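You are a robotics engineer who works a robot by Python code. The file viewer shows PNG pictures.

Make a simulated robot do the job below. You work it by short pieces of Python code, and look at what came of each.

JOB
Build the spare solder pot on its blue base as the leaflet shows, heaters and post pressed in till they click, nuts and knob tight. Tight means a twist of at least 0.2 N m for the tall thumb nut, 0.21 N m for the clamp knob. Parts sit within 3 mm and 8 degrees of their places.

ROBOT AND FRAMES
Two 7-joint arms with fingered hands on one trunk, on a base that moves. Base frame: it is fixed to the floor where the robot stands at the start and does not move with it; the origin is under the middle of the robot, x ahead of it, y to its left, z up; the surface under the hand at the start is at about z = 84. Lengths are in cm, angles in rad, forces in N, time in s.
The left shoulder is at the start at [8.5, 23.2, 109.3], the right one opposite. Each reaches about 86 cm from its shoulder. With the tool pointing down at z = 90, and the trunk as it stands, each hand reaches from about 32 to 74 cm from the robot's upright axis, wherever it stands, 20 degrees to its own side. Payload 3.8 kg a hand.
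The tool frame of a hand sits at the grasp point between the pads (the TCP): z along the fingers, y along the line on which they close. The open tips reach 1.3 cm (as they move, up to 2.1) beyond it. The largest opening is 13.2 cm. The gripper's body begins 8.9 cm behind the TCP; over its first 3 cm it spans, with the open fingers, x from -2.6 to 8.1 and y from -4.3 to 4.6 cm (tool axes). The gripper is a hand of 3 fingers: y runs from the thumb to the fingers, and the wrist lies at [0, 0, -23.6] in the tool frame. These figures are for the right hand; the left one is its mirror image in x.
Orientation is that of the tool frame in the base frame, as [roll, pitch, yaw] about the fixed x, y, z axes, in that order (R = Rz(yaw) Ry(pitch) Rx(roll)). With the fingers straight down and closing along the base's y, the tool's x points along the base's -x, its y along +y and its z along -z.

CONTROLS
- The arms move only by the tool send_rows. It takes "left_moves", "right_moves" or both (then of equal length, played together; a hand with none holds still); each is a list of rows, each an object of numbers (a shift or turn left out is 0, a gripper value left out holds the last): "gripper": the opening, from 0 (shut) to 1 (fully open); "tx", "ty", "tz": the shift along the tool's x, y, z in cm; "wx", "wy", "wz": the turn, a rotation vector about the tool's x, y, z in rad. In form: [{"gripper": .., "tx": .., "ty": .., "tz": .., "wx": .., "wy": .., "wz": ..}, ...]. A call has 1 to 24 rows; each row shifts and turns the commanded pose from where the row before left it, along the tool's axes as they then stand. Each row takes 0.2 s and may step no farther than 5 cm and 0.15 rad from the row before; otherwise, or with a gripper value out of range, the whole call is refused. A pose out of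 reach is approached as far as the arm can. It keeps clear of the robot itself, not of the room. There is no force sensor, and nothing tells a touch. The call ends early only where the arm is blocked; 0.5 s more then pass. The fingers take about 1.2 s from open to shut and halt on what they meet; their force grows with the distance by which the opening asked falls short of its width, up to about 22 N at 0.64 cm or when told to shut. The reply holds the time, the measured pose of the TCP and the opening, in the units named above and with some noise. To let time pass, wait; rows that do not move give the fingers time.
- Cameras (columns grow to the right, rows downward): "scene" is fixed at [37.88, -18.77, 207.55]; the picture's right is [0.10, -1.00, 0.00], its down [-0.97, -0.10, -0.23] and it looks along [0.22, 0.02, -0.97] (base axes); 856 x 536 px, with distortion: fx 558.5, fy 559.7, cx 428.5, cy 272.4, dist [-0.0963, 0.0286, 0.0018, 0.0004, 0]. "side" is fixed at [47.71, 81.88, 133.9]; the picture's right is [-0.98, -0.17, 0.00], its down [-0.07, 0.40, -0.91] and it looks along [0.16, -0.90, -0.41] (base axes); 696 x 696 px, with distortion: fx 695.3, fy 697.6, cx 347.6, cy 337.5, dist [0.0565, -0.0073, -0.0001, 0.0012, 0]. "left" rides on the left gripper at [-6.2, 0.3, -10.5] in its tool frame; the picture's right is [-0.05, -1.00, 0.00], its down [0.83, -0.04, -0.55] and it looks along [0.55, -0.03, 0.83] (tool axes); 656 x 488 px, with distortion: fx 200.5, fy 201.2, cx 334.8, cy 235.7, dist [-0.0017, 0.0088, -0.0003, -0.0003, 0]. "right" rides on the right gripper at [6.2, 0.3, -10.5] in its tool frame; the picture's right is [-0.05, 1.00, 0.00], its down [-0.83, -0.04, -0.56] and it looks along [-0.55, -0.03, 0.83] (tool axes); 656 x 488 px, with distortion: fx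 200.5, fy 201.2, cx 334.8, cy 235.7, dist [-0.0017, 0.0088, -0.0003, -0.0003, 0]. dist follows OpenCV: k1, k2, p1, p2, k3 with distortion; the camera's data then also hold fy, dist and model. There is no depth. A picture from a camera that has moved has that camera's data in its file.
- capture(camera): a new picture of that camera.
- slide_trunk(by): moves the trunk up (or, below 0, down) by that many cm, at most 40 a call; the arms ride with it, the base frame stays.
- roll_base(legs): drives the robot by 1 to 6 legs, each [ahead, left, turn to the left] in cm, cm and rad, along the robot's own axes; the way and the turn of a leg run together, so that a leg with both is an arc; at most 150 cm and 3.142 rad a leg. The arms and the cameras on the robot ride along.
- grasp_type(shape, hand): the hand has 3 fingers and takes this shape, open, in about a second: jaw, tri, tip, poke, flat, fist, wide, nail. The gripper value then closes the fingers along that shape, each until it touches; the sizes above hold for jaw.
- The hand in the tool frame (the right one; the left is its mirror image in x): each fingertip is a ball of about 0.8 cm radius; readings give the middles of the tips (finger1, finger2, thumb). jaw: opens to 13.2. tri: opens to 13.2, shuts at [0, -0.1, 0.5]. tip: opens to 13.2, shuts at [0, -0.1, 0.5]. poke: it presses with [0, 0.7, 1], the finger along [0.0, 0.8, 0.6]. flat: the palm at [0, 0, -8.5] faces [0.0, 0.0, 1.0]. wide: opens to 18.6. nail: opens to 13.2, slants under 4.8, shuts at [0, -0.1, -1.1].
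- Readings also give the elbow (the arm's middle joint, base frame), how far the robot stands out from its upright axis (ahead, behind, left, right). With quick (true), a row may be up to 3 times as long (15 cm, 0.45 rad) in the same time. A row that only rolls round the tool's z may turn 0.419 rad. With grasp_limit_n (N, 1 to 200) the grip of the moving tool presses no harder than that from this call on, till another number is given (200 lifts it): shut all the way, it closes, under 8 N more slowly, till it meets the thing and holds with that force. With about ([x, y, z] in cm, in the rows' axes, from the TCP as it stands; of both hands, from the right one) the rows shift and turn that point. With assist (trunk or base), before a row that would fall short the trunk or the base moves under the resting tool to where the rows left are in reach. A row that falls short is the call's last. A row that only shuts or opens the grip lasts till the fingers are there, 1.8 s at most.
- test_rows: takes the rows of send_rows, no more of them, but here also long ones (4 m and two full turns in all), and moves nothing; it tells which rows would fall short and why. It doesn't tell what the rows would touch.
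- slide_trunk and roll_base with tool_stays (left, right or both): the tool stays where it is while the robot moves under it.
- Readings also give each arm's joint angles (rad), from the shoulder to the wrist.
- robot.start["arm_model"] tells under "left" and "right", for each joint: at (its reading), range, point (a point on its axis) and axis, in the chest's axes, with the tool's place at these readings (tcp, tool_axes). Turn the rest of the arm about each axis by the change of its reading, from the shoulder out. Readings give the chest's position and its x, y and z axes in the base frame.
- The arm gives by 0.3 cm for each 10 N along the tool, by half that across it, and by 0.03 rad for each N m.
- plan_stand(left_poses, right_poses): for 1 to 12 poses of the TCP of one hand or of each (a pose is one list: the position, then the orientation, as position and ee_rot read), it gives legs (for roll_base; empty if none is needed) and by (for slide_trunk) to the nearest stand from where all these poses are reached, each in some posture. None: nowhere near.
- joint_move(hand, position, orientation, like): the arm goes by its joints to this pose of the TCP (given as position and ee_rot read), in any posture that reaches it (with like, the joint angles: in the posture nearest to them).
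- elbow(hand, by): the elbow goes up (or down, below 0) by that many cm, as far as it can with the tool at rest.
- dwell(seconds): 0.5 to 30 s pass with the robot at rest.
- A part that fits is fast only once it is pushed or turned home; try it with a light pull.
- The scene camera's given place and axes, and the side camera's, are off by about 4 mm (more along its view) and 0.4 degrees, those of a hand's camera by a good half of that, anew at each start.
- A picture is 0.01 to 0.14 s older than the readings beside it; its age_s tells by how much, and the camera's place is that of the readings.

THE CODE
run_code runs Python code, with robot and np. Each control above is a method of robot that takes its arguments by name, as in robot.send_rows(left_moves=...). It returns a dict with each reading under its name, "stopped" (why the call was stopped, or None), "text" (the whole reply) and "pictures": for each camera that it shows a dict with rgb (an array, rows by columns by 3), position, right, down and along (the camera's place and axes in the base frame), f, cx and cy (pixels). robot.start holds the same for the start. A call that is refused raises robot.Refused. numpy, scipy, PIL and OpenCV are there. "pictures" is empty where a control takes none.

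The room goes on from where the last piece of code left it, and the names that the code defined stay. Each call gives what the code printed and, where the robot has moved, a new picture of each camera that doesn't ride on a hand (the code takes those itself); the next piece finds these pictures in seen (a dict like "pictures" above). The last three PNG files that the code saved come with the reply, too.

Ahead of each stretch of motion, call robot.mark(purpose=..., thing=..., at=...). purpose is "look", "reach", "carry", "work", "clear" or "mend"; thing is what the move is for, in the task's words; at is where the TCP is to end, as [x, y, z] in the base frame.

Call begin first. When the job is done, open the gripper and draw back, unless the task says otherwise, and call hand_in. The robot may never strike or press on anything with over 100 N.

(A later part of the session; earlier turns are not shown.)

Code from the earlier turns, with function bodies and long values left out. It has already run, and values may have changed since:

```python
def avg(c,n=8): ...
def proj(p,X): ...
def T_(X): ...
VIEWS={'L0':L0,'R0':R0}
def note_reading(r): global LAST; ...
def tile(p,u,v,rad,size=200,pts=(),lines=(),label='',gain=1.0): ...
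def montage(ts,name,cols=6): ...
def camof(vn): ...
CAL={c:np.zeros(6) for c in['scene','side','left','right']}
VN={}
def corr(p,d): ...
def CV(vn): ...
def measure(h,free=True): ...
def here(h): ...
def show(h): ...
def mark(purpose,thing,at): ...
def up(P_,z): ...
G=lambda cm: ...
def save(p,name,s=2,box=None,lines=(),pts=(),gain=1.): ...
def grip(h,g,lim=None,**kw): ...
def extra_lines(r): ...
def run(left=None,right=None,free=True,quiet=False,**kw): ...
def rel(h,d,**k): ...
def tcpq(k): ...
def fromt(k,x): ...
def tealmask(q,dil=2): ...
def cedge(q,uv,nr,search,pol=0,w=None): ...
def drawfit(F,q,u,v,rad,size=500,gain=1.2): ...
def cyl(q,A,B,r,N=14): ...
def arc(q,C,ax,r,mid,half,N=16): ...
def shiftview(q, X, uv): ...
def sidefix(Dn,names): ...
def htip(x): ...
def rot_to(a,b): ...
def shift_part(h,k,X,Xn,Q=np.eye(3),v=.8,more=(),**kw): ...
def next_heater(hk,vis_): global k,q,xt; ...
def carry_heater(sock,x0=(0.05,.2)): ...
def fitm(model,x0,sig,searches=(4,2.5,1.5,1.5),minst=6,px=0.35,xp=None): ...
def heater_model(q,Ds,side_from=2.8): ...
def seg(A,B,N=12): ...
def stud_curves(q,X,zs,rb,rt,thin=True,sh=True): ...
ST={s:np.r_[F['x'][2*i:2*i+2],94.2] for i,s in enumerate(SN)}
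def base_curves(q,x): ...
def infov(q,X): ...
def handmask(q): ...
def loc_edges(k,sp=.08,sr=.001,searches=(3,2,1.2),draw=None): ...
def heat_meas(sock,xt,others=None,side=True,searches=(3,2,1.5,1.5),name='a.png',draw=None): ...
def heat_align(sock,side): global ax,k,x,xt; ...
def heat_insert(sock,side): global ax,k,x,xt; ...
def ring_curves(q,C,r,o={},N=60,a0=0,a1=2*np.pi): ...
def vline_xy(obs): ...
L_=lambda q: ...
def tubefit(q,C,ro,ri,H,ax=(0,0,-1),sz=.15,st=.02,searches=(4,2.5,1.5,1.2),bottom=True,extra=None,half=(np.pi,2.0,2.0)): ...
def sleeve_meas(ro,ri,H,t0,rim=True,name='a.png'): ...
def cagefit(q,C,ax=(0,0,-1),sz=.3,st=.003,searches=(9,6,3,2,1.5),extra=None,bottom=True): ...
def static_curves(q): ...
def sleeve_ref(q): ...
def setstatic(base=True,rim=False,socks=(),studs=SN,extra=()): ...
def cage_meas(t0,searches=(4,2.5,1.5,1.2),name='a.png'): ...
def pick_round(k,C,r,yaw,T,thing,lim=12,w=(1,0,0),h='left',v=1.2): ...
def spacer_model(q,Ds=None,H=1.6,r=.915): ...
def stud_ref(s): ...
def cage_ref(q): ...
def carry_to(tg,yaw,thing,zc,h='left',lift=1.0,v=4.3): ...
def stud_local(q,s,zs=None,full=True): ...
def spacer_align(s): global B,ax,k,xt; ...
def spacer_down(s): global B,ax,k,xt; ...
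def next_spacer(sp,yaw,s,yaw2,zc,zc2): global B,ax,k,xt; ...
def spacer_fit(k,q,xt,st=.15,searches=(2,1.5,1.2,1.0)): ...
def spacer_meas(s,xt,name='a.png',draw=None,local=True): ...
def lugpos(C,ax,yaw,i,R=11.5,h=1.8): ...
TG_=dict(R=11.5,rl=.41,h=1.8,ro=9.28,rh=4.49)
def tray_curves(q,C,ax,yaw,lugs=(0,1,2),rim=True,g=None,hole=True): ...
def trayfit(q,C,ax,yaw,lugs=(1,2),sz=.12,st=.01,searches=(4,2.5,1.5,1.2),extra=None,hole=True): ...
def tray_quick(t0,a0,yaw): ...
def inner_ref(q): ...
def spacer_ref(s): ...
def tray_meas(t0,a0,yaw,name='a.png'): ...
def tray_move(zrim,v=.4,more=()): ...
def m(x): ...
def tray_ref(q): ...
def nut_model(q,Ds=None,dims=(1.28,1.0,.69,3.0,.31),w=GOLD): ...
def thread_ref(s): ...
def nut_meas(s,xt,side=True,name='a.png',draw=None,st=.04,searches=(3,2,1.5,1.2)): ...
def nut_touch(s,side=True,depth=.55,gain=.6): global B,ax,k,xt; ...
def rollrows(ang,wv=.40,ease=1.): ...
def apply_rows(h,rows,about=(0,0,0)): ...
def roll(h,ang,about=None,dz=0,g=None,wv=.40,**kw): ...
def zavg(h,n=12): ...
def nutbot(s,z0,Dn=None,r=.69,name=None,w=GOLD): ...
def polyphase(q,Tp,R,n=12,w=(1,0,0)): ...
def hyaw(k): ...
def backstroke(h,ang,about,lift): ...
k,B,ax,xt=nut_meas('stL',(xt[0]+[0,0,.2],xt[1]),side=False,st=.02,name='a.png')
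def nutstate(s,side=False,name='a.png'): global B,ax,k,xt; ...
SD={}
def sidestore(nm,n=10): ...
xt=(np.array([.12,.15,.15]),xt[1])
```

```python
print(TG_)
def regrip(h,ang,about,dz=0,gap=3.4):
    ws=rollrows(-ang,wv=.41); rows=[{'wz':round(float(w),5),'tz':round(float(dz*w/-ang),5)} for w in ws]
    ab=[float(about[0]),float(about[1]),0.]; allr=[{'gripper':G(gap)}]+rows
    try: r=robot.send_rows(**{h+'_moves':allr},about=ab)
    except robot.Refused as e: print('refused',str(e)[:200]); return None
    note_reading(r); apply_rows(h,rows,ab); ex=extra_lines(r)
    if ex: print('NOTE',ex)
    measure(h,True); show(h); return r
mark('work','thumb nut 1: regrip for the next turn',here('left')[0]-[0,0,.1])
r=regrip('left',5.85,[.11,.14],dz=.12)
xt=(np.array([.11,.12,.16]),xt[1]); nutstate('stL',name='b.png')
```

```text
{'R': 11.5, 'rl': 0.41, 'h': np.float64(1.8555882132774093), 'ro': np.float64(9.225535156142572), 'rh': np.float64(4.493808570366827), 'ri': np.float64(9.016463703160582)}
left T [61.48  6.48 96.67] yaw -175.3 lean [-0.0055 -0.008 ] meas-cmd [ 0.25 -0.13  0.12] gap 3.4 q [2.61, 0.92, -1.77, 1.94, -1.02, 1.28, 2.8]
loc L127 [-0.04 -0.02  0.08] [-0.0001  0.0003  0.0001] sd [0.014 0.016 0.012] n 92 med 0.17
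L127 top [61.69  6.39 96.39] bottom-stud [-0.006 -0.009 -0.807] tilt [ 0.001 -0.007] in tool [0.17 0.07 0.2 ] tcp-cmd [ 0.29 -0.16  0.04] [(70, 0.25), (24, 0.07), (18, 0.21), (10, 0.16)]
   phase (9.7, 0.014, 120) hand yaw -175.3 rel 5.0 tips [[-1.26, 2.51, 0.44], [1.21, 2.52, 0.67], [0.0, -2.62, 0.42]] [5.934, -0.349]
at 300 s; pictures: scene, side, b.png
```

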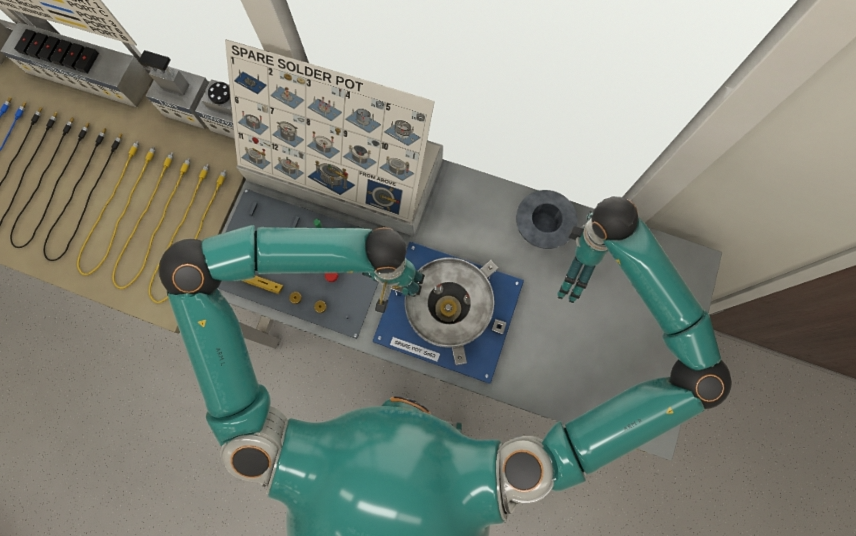

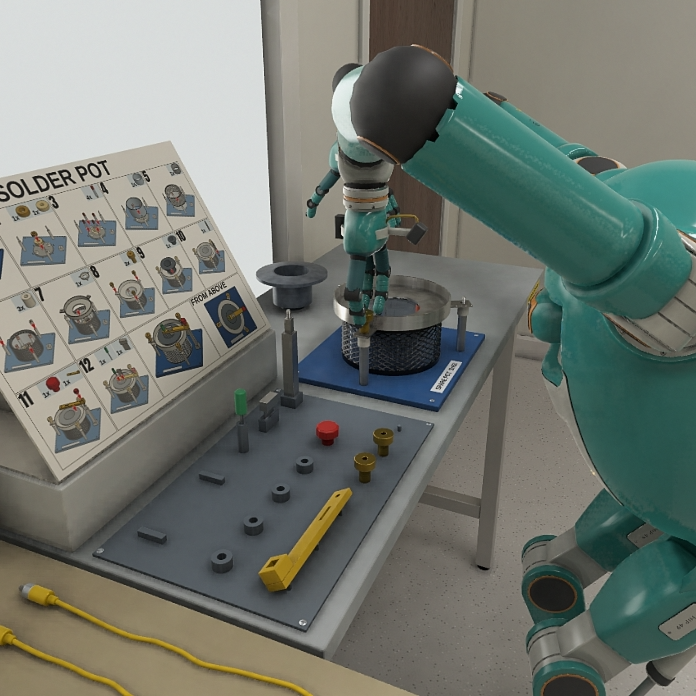

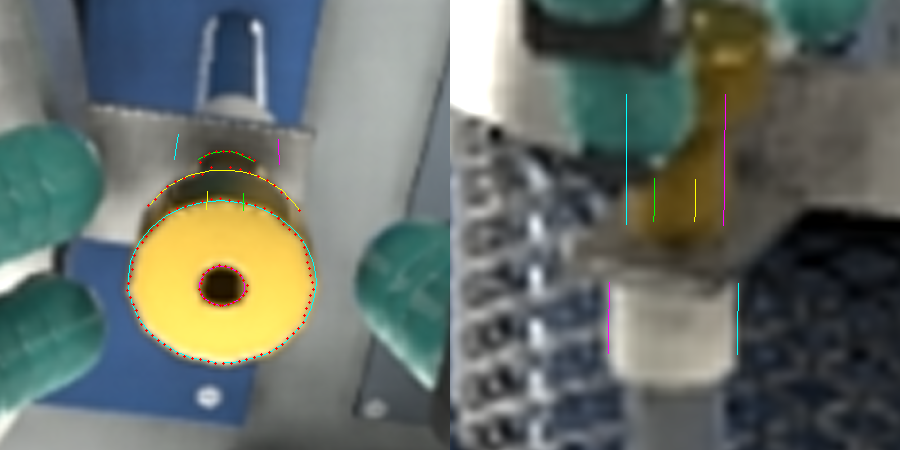

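```python
def closeroll(h,ang,about,dz=0,lim=None):
    ws=rollrows(ang,wv=.41); rows=[{'wz':round(float(w),5),'tz':round(float(dz*w/ang),5)} for w in ws]
    ab=[float(about[0]),float(about[1]),0.]; kw=dict(grasp_limit_n=lim) if lim else {}
    r=note_reading(robot.send_rows(**{h+'_moves':[{'gripper':0.}]+rows},about=ab,**kw)); apply_rows(h,rows,ab); ex=extra_lines(r)
    if ex: print('NOTE',ex)
    measure(h,False); show(h); return r
def relphase(): 
    ph=polyphase(CV(k),fromt(k,xt[0]),1.28); return (ph[0]-hyaw(k))%30,ph[0]
def dph(a,b): return (a-b+15)%30-15
r0,w0=relphase()
mark('work','thumb nut 1: screw down and tighten',here('left')[0]-[0,0,.08])
closeroll('left',np.radians(165),[.13,.12],dz=.06,lim=22); nutstate('stL',name='b.png'); r1,w1=relphase(); print('rel change',dph(r1,r0))
if abs(dph(r1,r0))<4:
    roll('left',np.radians(165),about=[.13,.12],dz=.04); nutstate('stL'); r2,w2=relphase(); print('rel change',dph(r2,r1)); nutbot('stL',93.4,name='c.png')
```

```text
left T [61.88  6.26 96.69] yaw 19.3 lean [-0.0053 -0.0091] meas-cmd [ 0.35 -0.16  0.2 ] gap 1.7 q [2.31, 0.91, -1.38, 1.93, -1.2, 1.54, 0.04]
loc L128 [-0.07 -0.09  0.16] [ 0.0021 -0.0001  0.    ] sd [0.016 0.017 0.012] n 100 med 0.28
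L128 top [61.64  6.35 96.16] bottom-stud [-0.038 -0.018 -1.043] tilt [0.008 0.001] in tool [0.2  0.1  0.34] tcp-cmd [ 0.33 -0.09 -0.  ] [(41, 0.33), (24, 0.52), (12, 0.4), (8, 0.06)]
   phase (3.3, 0.016, 74) hand yaw 19.3 rel 14.0 tips [[-1.18, 1.26, 0.44], [1.18, 1.53, 0.52], [-0.03, -1.78, 0.3]] [3.142, -3.316]
rel change 8.94493013096286
at 304 s; pictures: scene, side, b.png
```

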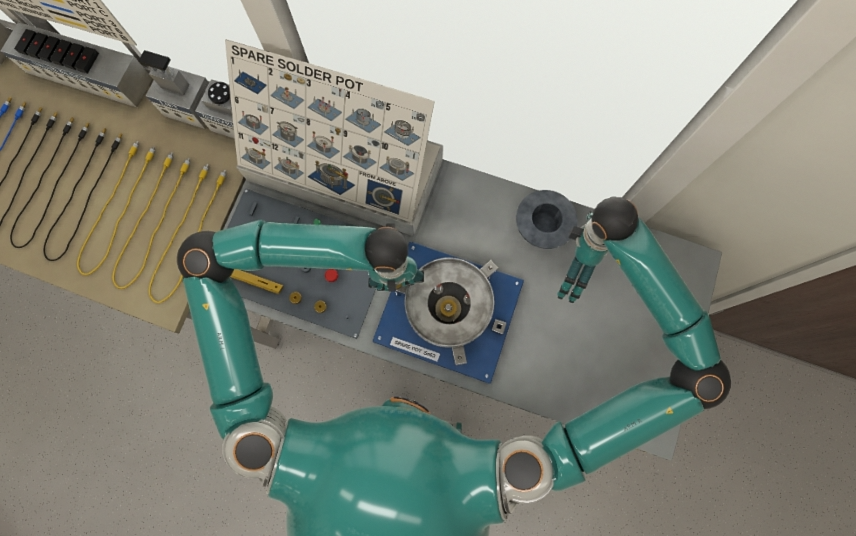

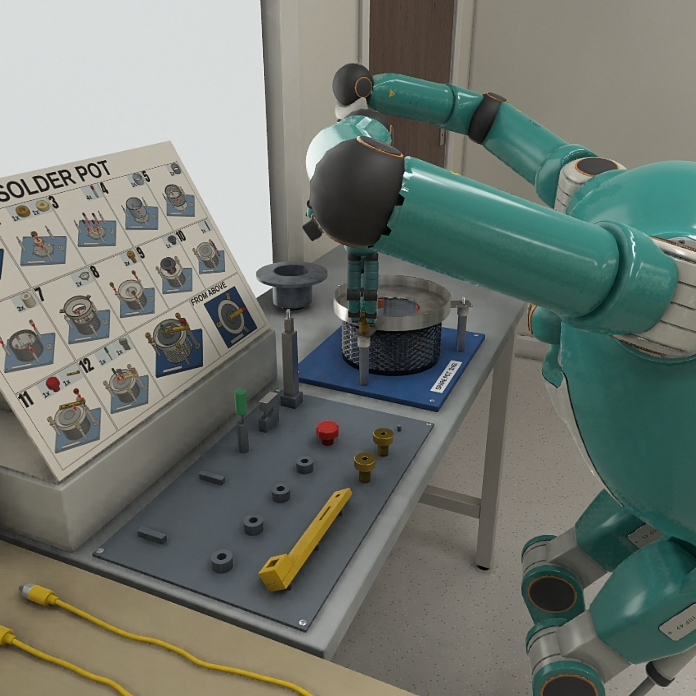

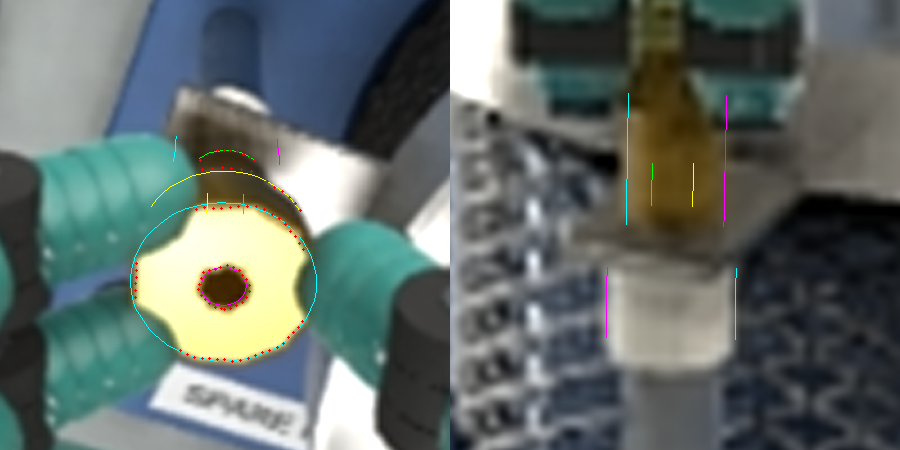

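```python
roll('left',np.radians(75),about=[.13,.12],dz=.02); nutstate('stL'); r2,w2=relphase(); print('rel change',dph(r2,r1),'world change',dph(w2,w1)); sidestore('n1_d'); nutbot('stL',93.4,SD['n1_d'])
montage([tile(SD[n],*proj(SD[n],up(ST['stL'],94.5)),22,500,gain=1.4) for n in('n1_a','n1_d')],'c.png')
```

```text
left T [61.66  6.19 96.56] yaw -55.6 lean [-0.0092 -0.0115] meas-cmd [ 0.32 -0.12  0.08] gap 1.69 q [2.2, 0.88, -1.24, 1.93, -1.25, 1.64, -1.23]
loc L129 [-0.05 -0.01  0.09] [ 0.0007 -0.0017  0.0002] sd [0.013 0.013 0.011] n 69 med 0.12
L129 top [61.6   6.5  96.03] bottom-stud [-0.069  0.08  -1.165] tilt [ 0.01  -0.015] in tool [0.26 0.06 0.43] tcp-cmd [ 0.36 -0.06 -0.01] [(40, 0.23), (24, 0.53), (12, 0.32), (9, 0.1)]
   phase (17.0, 0.022, 69) hand yaw -55.7 rel 12.7 tips [[-1.18, 1.26, 0.44], [1.18, 1.53, 0.52], [-0.03, -1.78, 0.3]] [1.745, -4.538]
rel change -1.2509219655981383 world change 13.7
bottom z 93.45 [(8, 0.09)]
at 305 s; pictures: scene, side, a.png, c.png
```

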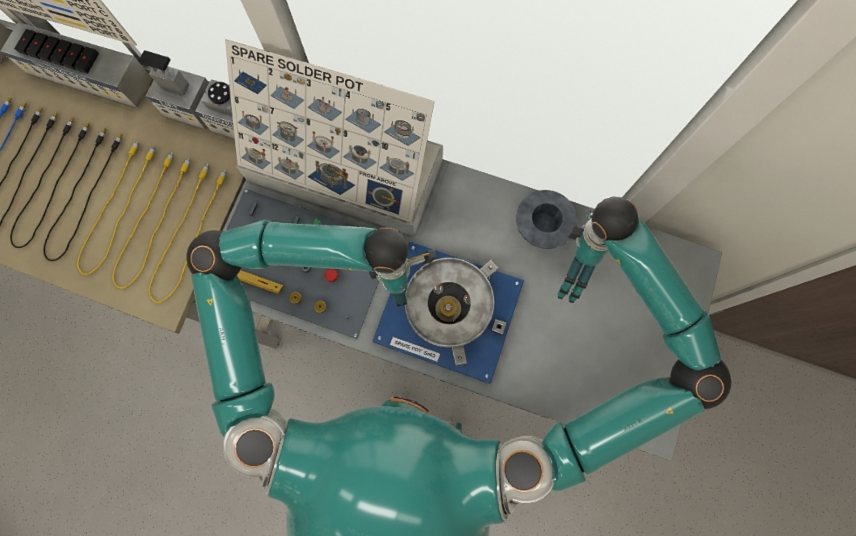

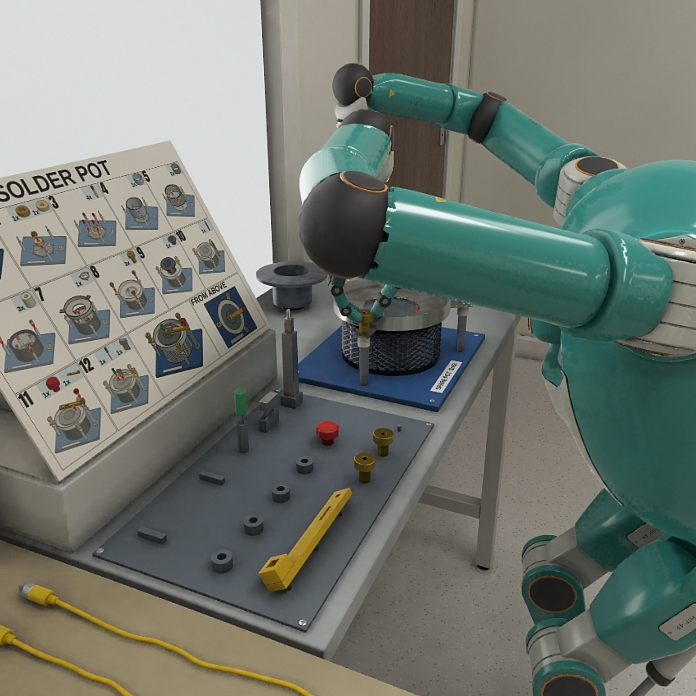

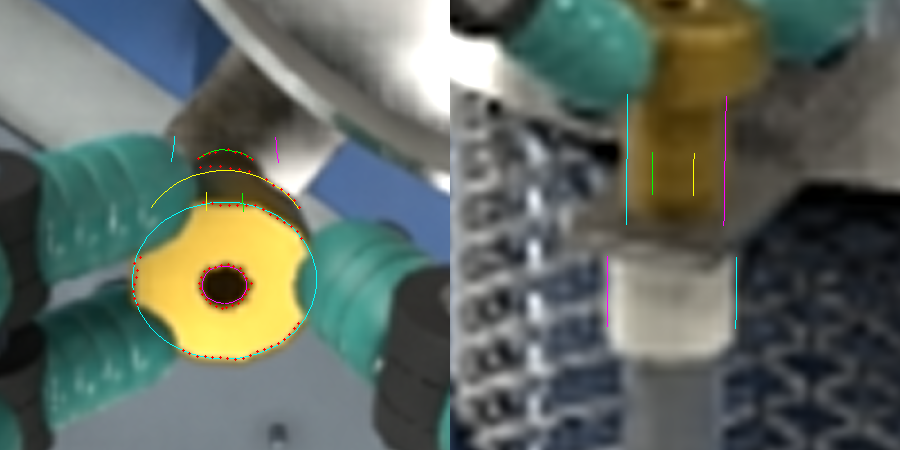

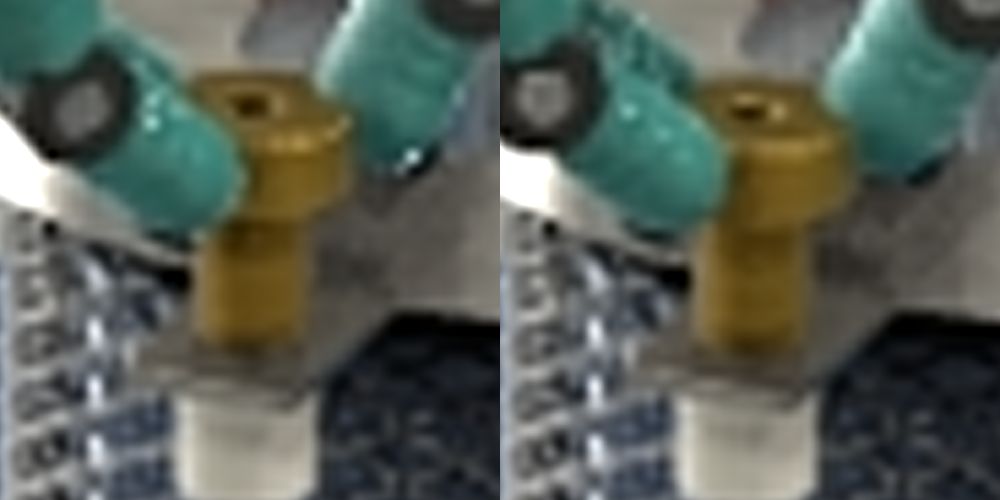

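```python
roll('left',np.radians(95),about=[.13,.12],dz=.02); xt=(np.array([.12,.12,.15]),xt[1]); nutstate('stL'); r3,w3=relphase(); print('rel change',dph(r3,r2),'world change',dph(w3,w2))
if abs(dph(r3,r2))<3.5:
    mark('work','thumb nut 1: regrip for the next turn',here('left')[0])
    regrip('left',5.85,[.13,.12],dz=0.); nutstate('stL',name='b.png'); r0,w0=relphase()
```

```text
left T [61.49  6.48 96.63] yaw -150.7 lean [-0.0072 -0.0151] meas-cmd [ 0.3  -0.05  0.18] gap 1.64 q [2.05, 0.84, -1.06, 1.94, -1.33, 1.76, -2.85]
loc L130 [-0.1  -0.07  0.16] [-0.0001 -0.0005  0.0004] sd [0.012 0.015 0.011] n 91 med 0.25
L130 top [61.71  6.37 96.31] bottom-stud [ 0.018 -0.031 -0.889] tilt [ 0.003 -0.011] in tool [0.1  0.09 0.15] tcp-cmd [ 0.38 -0.13  0.01] [(37, 0.17), (24, 0.11), (13, 0.66), (10, 0.19)]
   phase (13.7, 0.017, 63) hand yaw -150.7 rel 14.4 tips [[-1.18, 1.26, 0.44], [1.18, 1.53, 0.52], [-0.03, -1.78, 0.3]] [0.175, -6.283]
rel change 1.7319626377181692 world change -3.3000000000000007
left T [61.56  6.46 96.66] yaw -175.0 lean [-0.0031 -0.01  ] meas-cmd [ 0.33 -0.14  0.21] gap 3.51 q [2.62, 0.92, -1.77, 1.95, -1.01, 1.28, 2.81]
loc L131 [ 0.04  0.01 -0.1 ] [ 0.0003 -0.0011 -0.0015] sd [0.017 0.019 0.013] n 79 med 0.23
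L131 top [61.69  6.39 96.56] bottom-stud [-0.004 -0.002 -0.644] tilt [ 0.001 -0.007] in tool [0.18 0.1  0.19] tcp-cmd [ 0.28 -0.12  0.3 ] [(70, 0.22), (24, 0.09), (18, 0.29), (10, 0.14)]
   phase (14.7, 0.013, 120) hand yaw -174.9 rel 9.6 tips [[-1.15, 2.46, 0.48], [1.2, 2.44, 0.51], [0.0, -2.63, 0.27]] [5.934, -0.349]
at 311 s; pictures: scene, side, a.png, b.png
```

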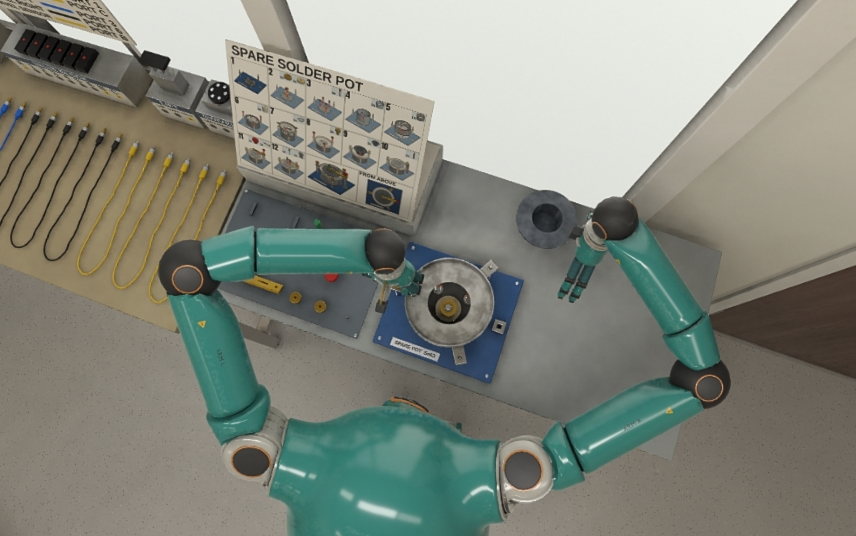

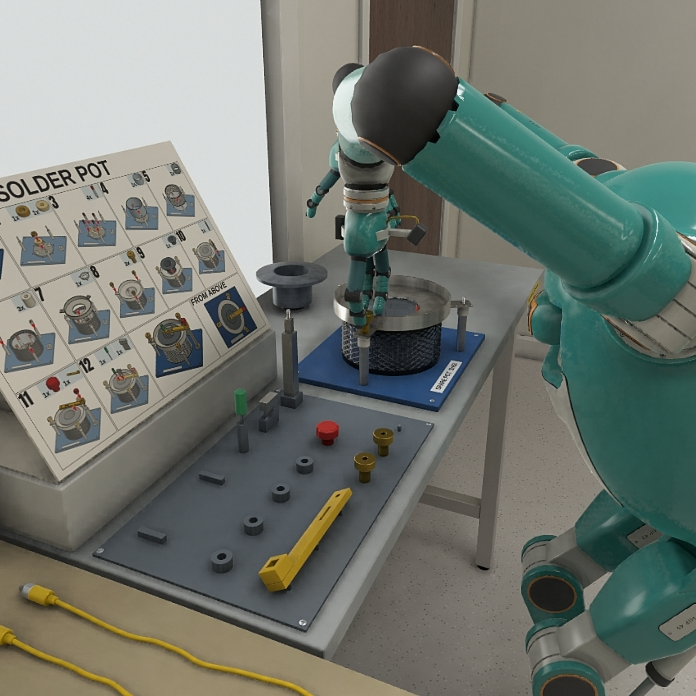

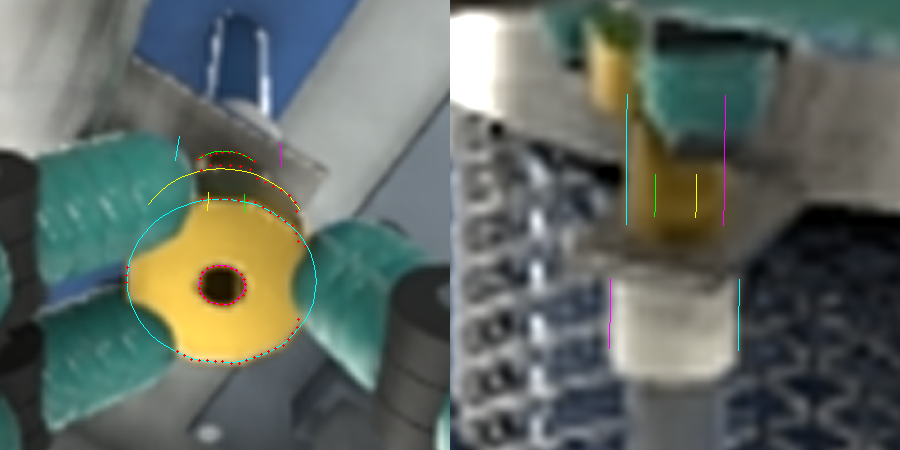

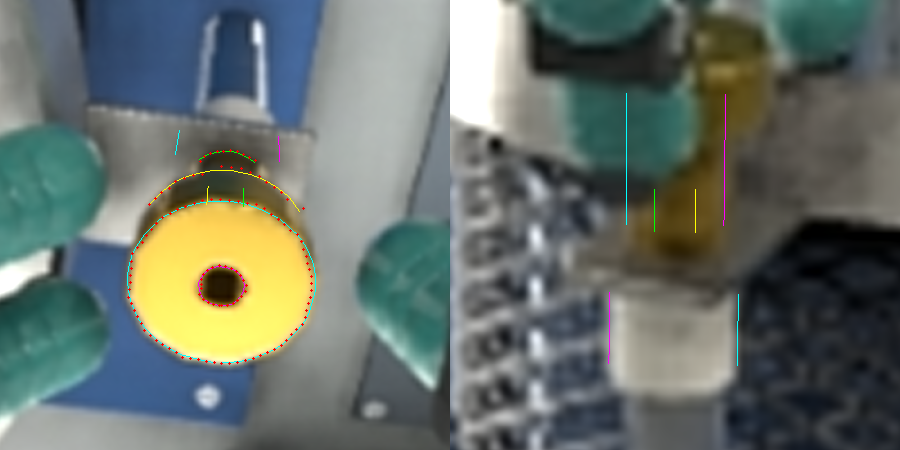

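```python
def loc_edges(k,sp=.1,sr=.001,searches=(3,2,1.2),draw=None,starts=((0,0,0),(0,0,.2),(0,0,-.2))):
    from scipy.ndimage import spline_filter
    p=VIEWS[k]; c0=CAL[camof(k)]; q0=corr(p,c0); hm=handmask(q0); cur=[]
    for c in static_curves(q0):
        ok=infov(q0,c[1])
        if ok.sum()>=3: cur.append((c[1][ok],c[2]))
    spl=[spline_filter(np.asarray(p['rgb'],float)[...,i],3) for i in range(3)]
    def m(d):
        q=corr(p,c0+d); q['_tm']=hm; q['_sp']=spl; return [(q,X,o) for X,o in cur]
    best=None
    for s0 in starts:
        F=fitm(m,np.r_[s0,0,0,0],[sp]*3+[sr]*3,searches=searches,xp=np.zeros(6)); sc=0
        for c,(E,nr,ok,wt) in zip(F['cur'],F['dat']):
            e=np.sum((proj(c[0],c[1])-E)*nr,1)[ok]; sc+=wt**2*np.sum(np.exp(-(e/.45)**2))
        sc-=.5*np.sum((F['x']/np.r_[[sp]*3,[sr]*3])**2); F['sc']=sc
        if best is None or sc>best['sc']: best=F
    F=best; VN[k]=F['x']
    print('loc',k,np.round(F['x'][:3],2),np.round(F['x'][3:],4),'sd',np.round(F['sd'][:3],3),'n',sum(n for n,_ in F['rms']),'med',np.round(np.average([e for n,e in F['rms']],weights=[n+1e-9 for n,e in F['rms']]),2),'sc %.0f'%F['sc'])
    if draw: save(CV(k),draw,1.6,lines=[proj(c[0],c[1]) for c in F['cur']],pts=[e for d in F['dat'] for e in d[0][d[2]]])
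    return CV(k)
nutstate('stL',name='b.png'); r0,w0=relphase()
if T_(fromt(k,xt[0]))[2]<96.4:
    mark('work','thumb nut 1: screw down and tighten',here('left')[0]-[0,0,.05])
    closeroll('left',np.radians(225),[.14,.1],dz=.04,lim=22); nutstate('stL'); r1,w1=relphase(); print('rel change',dph(r1,r0),'world',dph(w1,w0))
    sidestore('n1_e'); montage([tile(SD[n],*proj(SD[n],up(ST['stL'],94.5)),22,500,gain=1.4) for n in('n1_d','n1_e')],'c.png')
```

```text
loc L132 [ 0.02 -0.13  0.13] [-0.0002  0.0002  0.0004] sd [0.014 0.016 0.011] n 96 med 0.17 sc 79
L132 top [61.71  6.38 96.29] bottom-stud [ 0.012  0.002 -0.914] tilt [ 0.    -0.003] in tool [0.18 0.1  0.2 ] tcp-cmd [ 0.3  -0.13  0.03] [(70, 0.23), (24, 0.07), (18, 0.31), (10, 0.17)]
   phase (14.7, 0.013, 120) hand yaw -175.0 rel 9.7 tips [[-1.15, 2.46, 0.48], [1.2, 2.44, 0.51], [0.0, -2.63, 0.27]] [5.934, -0.349]
left T [61.85  6.16 96.56] yaw -40.4 lean [-0.0114 -0.0107] meas-cmd [ 0.43 -0.19  0.14] gap 1.8 q [2.2, 0.89, -1.25, 1.93, -1.25, 1.62, -0.97]
loc L133 [-0.01  0.03  0.18] [ 0.0013 -0.0022  0.0007] sd [0.011 0.014 0.01 ] n 93 med 0.16 sc 73
L133 top [61.61  6.46 96.  ] bottom-stud [-0.069  0.031 -1.203] tilt [ 0.005 -0.019] in tool [0.26 0.06 0.42] tcp-cmd [ 0.36 -0.09 -0.  ] [(41, 0.28), (24, 0.56), (13, 0.42), (7, 0.06)]
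   phase (22.8, 0.018, 71) hand yaw -40.5 rel 3.3 tips [[-1.19, 1.3, 0.42], [1.18, 1.49, 0.38], [0.0, -1.72, 0.3]] [2.094, -4.363]
rel change -6.34957234160494 world 8.100000000000001
at 315 s; pictures: scene, side, b.png, a.png, c.png
```

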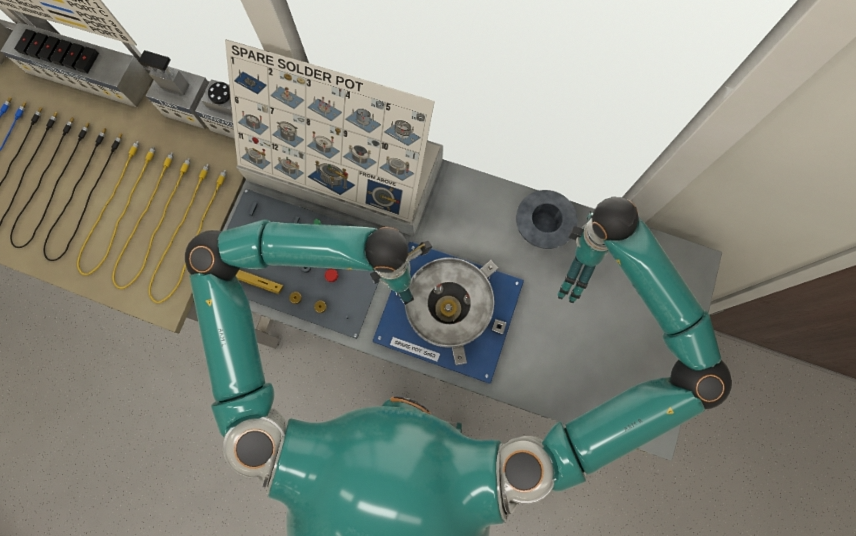

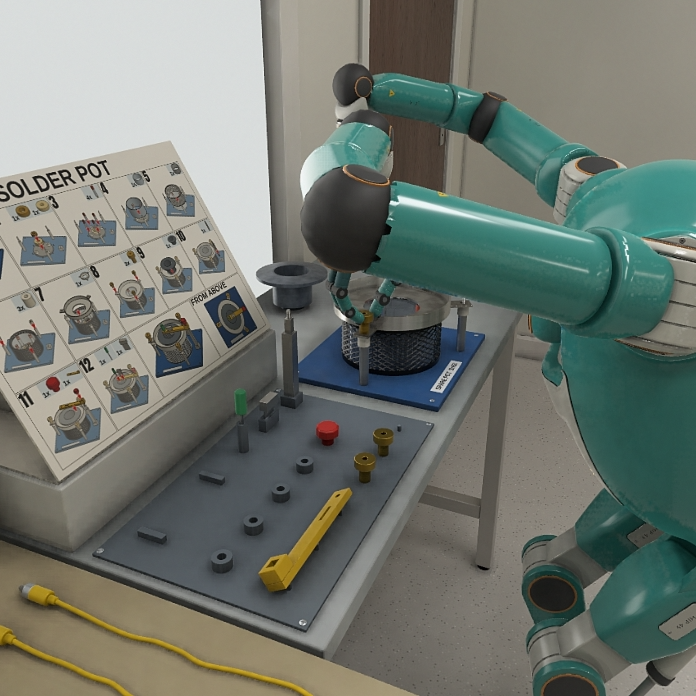

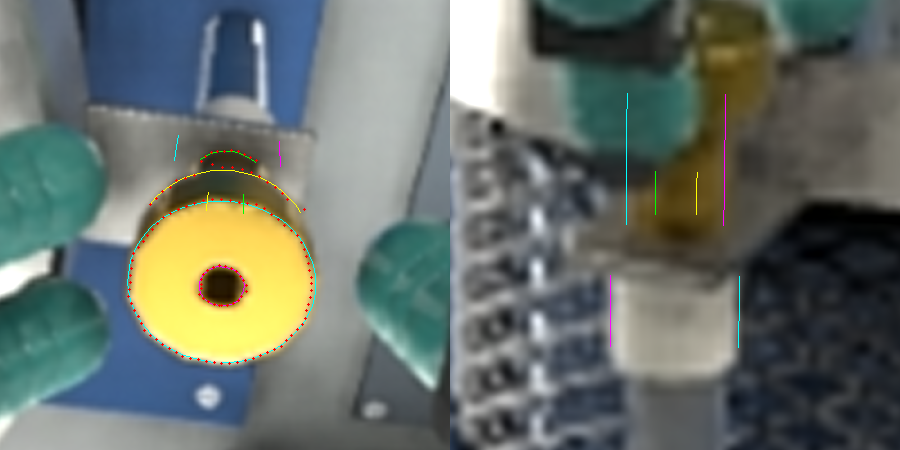

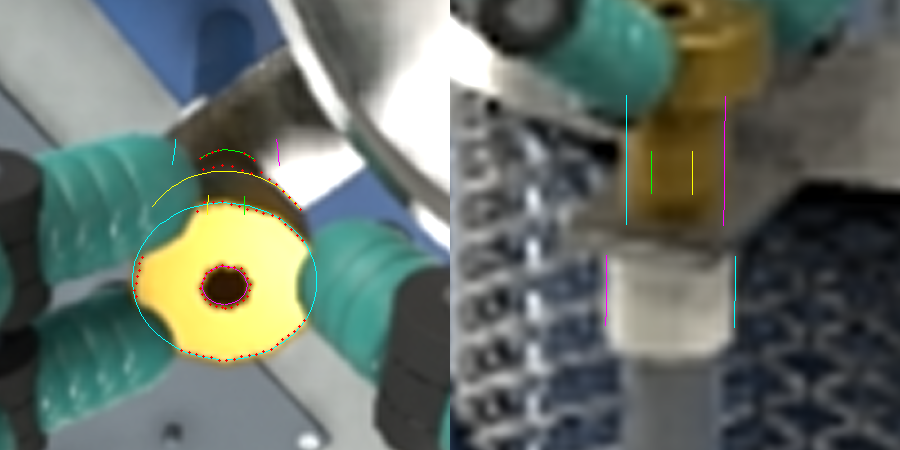

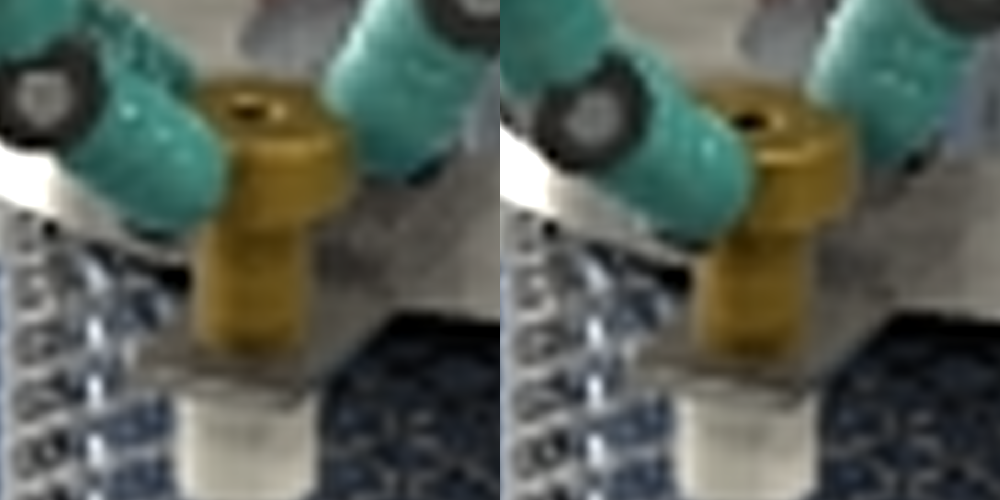

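```python
roll('left',np.radians(105),about=[.14,.1],dz=.0); xt=(np.array([.12,.1,.2]),xt[1]); nutstate('stL'); r2,w2=relphase(); print('rel change',dph(r2,r1),'world change',dph(w2,w1))
sidestore('n1_f'); montage([tile(SD[n],*proj(SD[n],up(ST['stL'],94.5)),22,500,gain=1.4) for n in('n1_e','n1_f')],'c.png')
```

```text
left T [61.44  6.38 96.55] yaw -145.3 lean [-0.0084 -0.0113] meas-cmd [ 0.23 -0.14  0.13] gap 1.74 q [2.09, 0.85, -1.08, 1.94, -1.31, 1.76, -2.75]
loc L134 [-0.04  0.01  0.12] [ 0.0004 -0.0006 -0.0004] sd [0.011 0.015 0.011] n 96 med 0.29 sc 72
L134 top [61.69  6.37 96.25] bottom-stud [ 0.006 -0.03  -0.951] tilt [ 0.004 -0.009] in tool [0.14 0.1  0.2 ] tcp-cmd [ 0.32 -0.13  0.03] [(38, 0.16), (24, 0.07), (13, 0.27), (10, 0.14)]
   phase (6.4, 0.015, 68) hand yaw -145.3 rel 1.7 tips [[-1.19, 1.3, 0.42], [1.24, 1.61, 0.53], [0.03, -1.68, 0.41]] [0.175, -6.109]
rel change -1.6330190880696165 world change 13.600000000000001
at 317 s; pictures: scene, side, a.png, c.png
```

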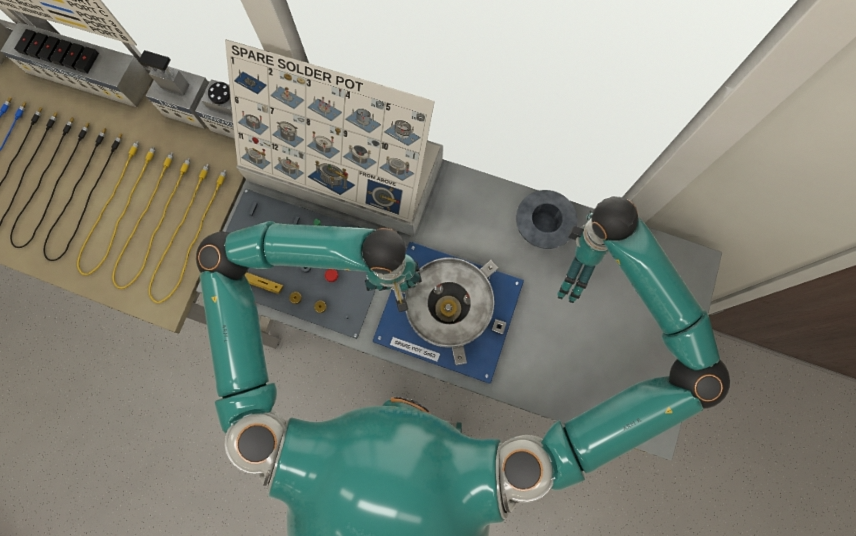

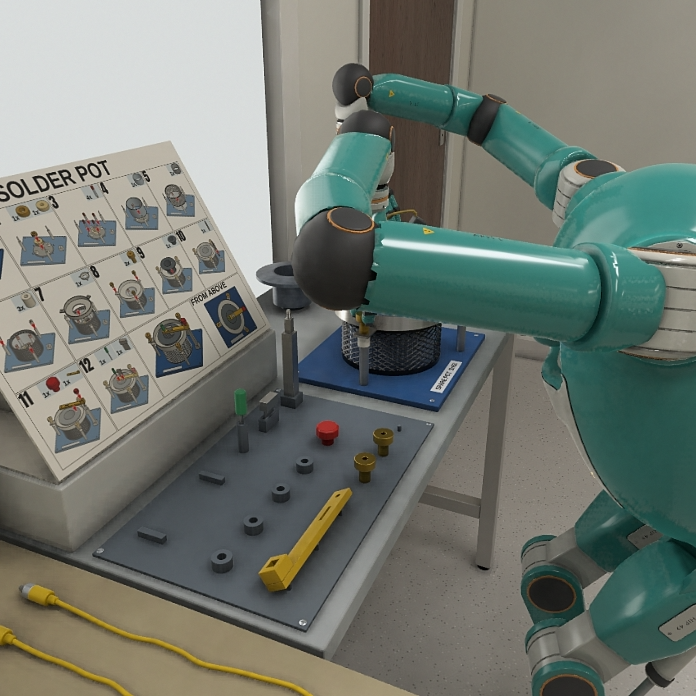

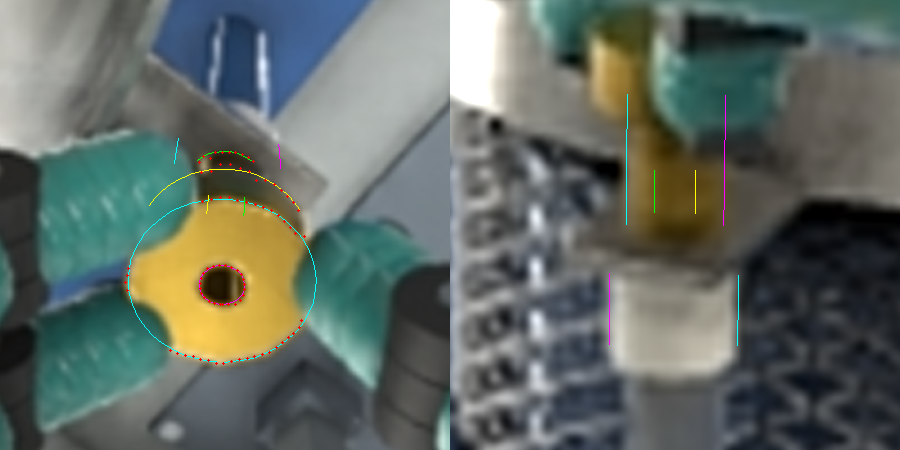

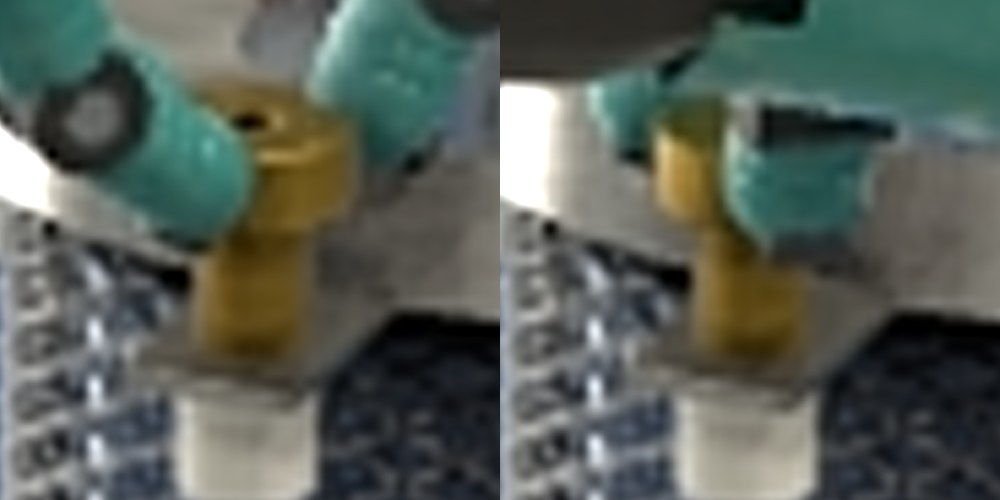

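```python
mark('work','thumb nut 1: regrip for the next turn',here('left')[0])
regrip('left',5.75,[.13,.11],dz=0.); nutstate('stL',name='b.png'); r0,w0=relphase()
if abs(xt[0][0]-.13)<.15 and abs(xt[0][1]-.1)<.15 and xt[0][2]<.3:
    mark('work','thumb nut 1: seat and tighten',here('left')[0]-[0,0,.05])
    closeroll('left',np.radians(225),[.14,.1],dz=.07,lim=22); nutstate('stL'); r1,w1=relphase(); print('rel change',dph(r1,r0),'world',dph(w1,w0))
    sidestore('n1_g'); montage([tile(SD[n],*proj(SD[n],up(ST['stL'],94.5)),22,500,gain=1.4) for n in('n1_e','n1_g')],'c.png'); print(LAST['chest position'])
```

```text
left T [61.58  6.6  96.57] yaw -175.8 lean [-0.0052 -0.0127] meas-cmd [0.34 0.01 0.16] gap 3.45 q [2.6, 0.92, -1.76, 1.94, -1.02, 1.28, 2.79]
loc L135 [-0.11 -0.09  0.04] [-0.0002  0.0003  0.0005] sd [0.014 0.016 0.011] n 88 med 0.15 sc 73
L135 top [61.69  6.37 96.22] bottom-stud [-0.013 -0.008 -0.985] tilt [-0.001 -0.002] in tool [0.14 0.12 0.27] tcp-cmd [ 0.31 -0.11  0.07] [(70, 0.27), (24, 0.09), (19, 0.19), (10, 0.16)]
   phase (7.0, 0.016, 120) hand yaw -175.8 rel 2.8 tips [[-1.23, 2.44, 0.47], [1.23, 2.46, 0.52], [0.01, -2.58, 0.42]] [5.934, -0.349]
left T [61.56  6.21 96.45] yaw -40.6 lean [-0.011  -0.0131] meas-cmd [ 0.14 -0.12  0.1 ] gap 1.64 q [2.23, 0.9, -1.26, 1.93, -1.23, 1.62, -0.97]
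loc L136 [-0.07  0.02  0.07] [ 0.0012 -0.0017  0.0005] sd [0.012 0.014 0.011] n 92 med 0.21 sc 74
L136 top [61.66  6.43 96.  ] bottom-stud [-0.052 -0.009 -1.203] tilt [-0.005 -0.022] in tool [0.02 0.16 0.39] tcp-cmd [ 0.15 -0.03  0.04] [(37, 0.3), (24, 0.37), (14, 0.3), (9, 0.09)]
   phase (16.8, 0.014, 70) hand yaw -40.7 rel 27.5 tips [[-1.22, 1.51, 0.44], [1.19, 1.39, 0.44], [0.01, -1.56, 0.42]] [2.094, -4.363]
rel change -5.33289419864569 world 9.8
[24.09, -12.09, 106.95]
at 326 s; pictures: scene, side, b.png, a.png, c.png
```

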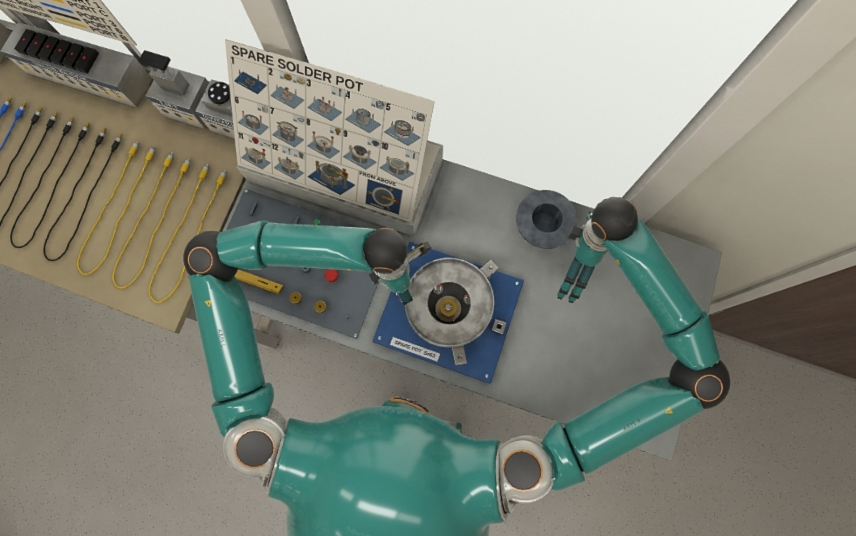

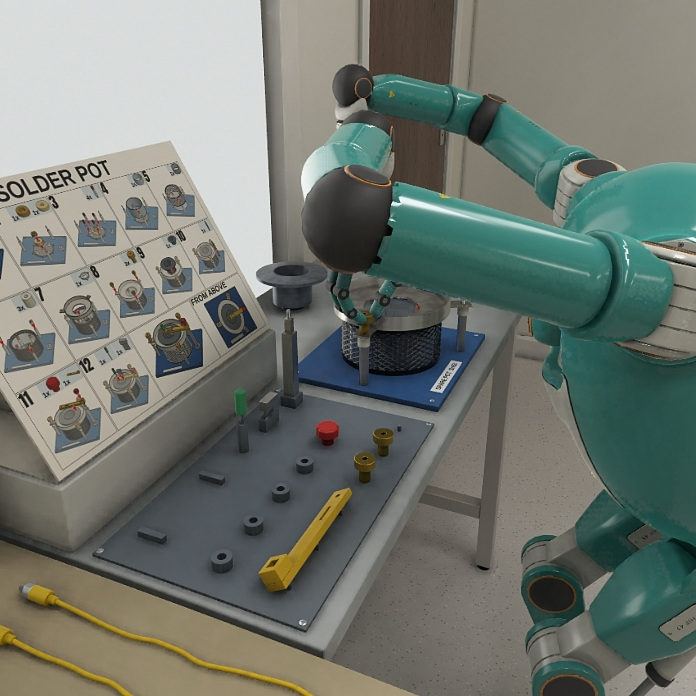

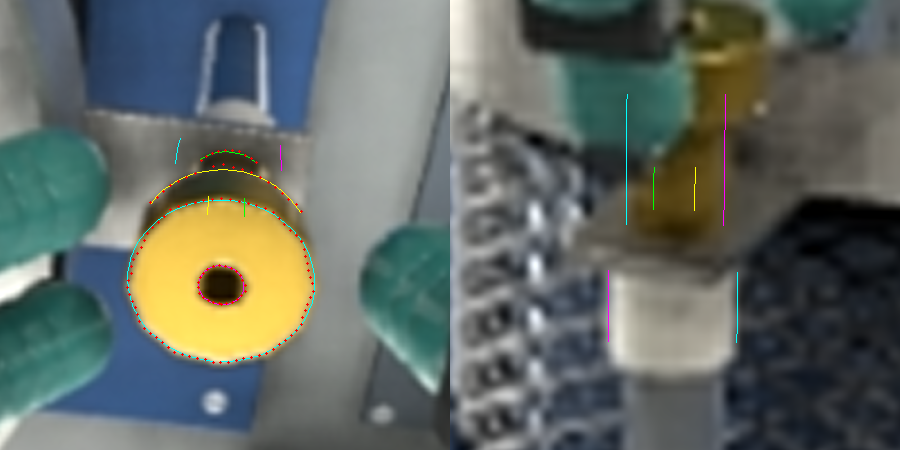

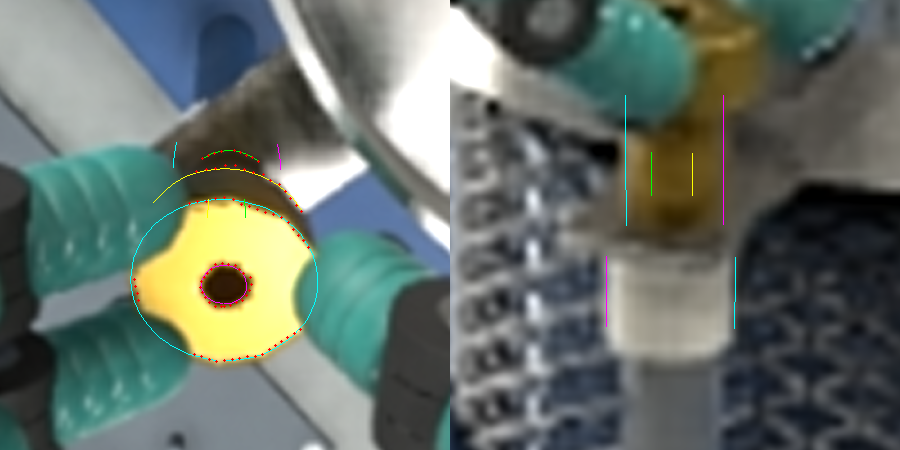

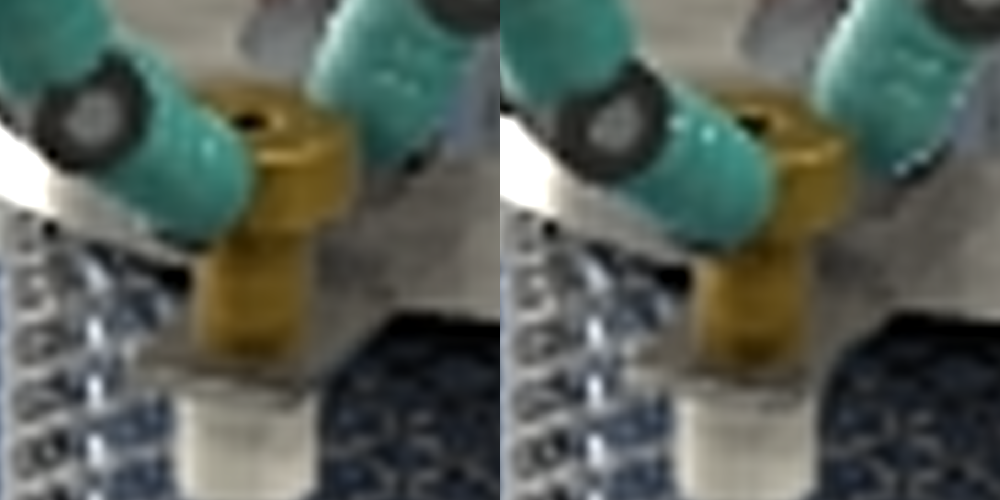

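```python
roll('left',np.radians(45),about=[.1,.12],dz=.0,wv=.25); xt=(np.array([.05,.12,.25]),xt[1]); nutstate('stL'); r2,w2=relphase(); print('rel change',dph(r2,r1),'world change',dph(w2,w1))
sidestore('n1_h'); montage([tile(SD[n],*proj(SD[n],up(ST['stL'],94.5)),22,500,gain=1.4) for n in('n1_g','n1_h')],'c.png'); save(CV(k),'b.png',1.6)
```

```text
left T [61.37  6.9  96.45] yaw -85.7 lean [-0.0072 -0.0062] meas-cmd [0.06 0.51 0.1 ] gap 1.56 q [2.14, 0.88, -1.18, 1.94, -1.28, 1.68, -1.74]
loc L137 [-0.14 -0.07 -0.05] [0.0003 0.0002 0.0002] sd [0.015 0.018 0.015] n 49 med 0.11 sc 43
L137 top [61.53  6.8  96.18] bottom-stud [-0.172  0.405 -1.025] tilt [-0.001 -0.006] in tool [-0.03  0.01  0.27] tcp-cmd [0.21 0.44 0.1 ] [(9, 0.73), (4, 0.91), (18, 0.4), (2, 1.53)]
   phase (6.1, 0.02, 16) hand yaw -85.7 rel 1.8 tips [[-1.12, 1.79, 0.52], [1.18, 0.78, 0.21], [-0.02, -1.53, 0.39]] [1.222, -5.061]
rel change 4.28867024100704 world change -10.700000000000001
at 327 s; pictures: scene, side, a.png, c.png, b.png
```

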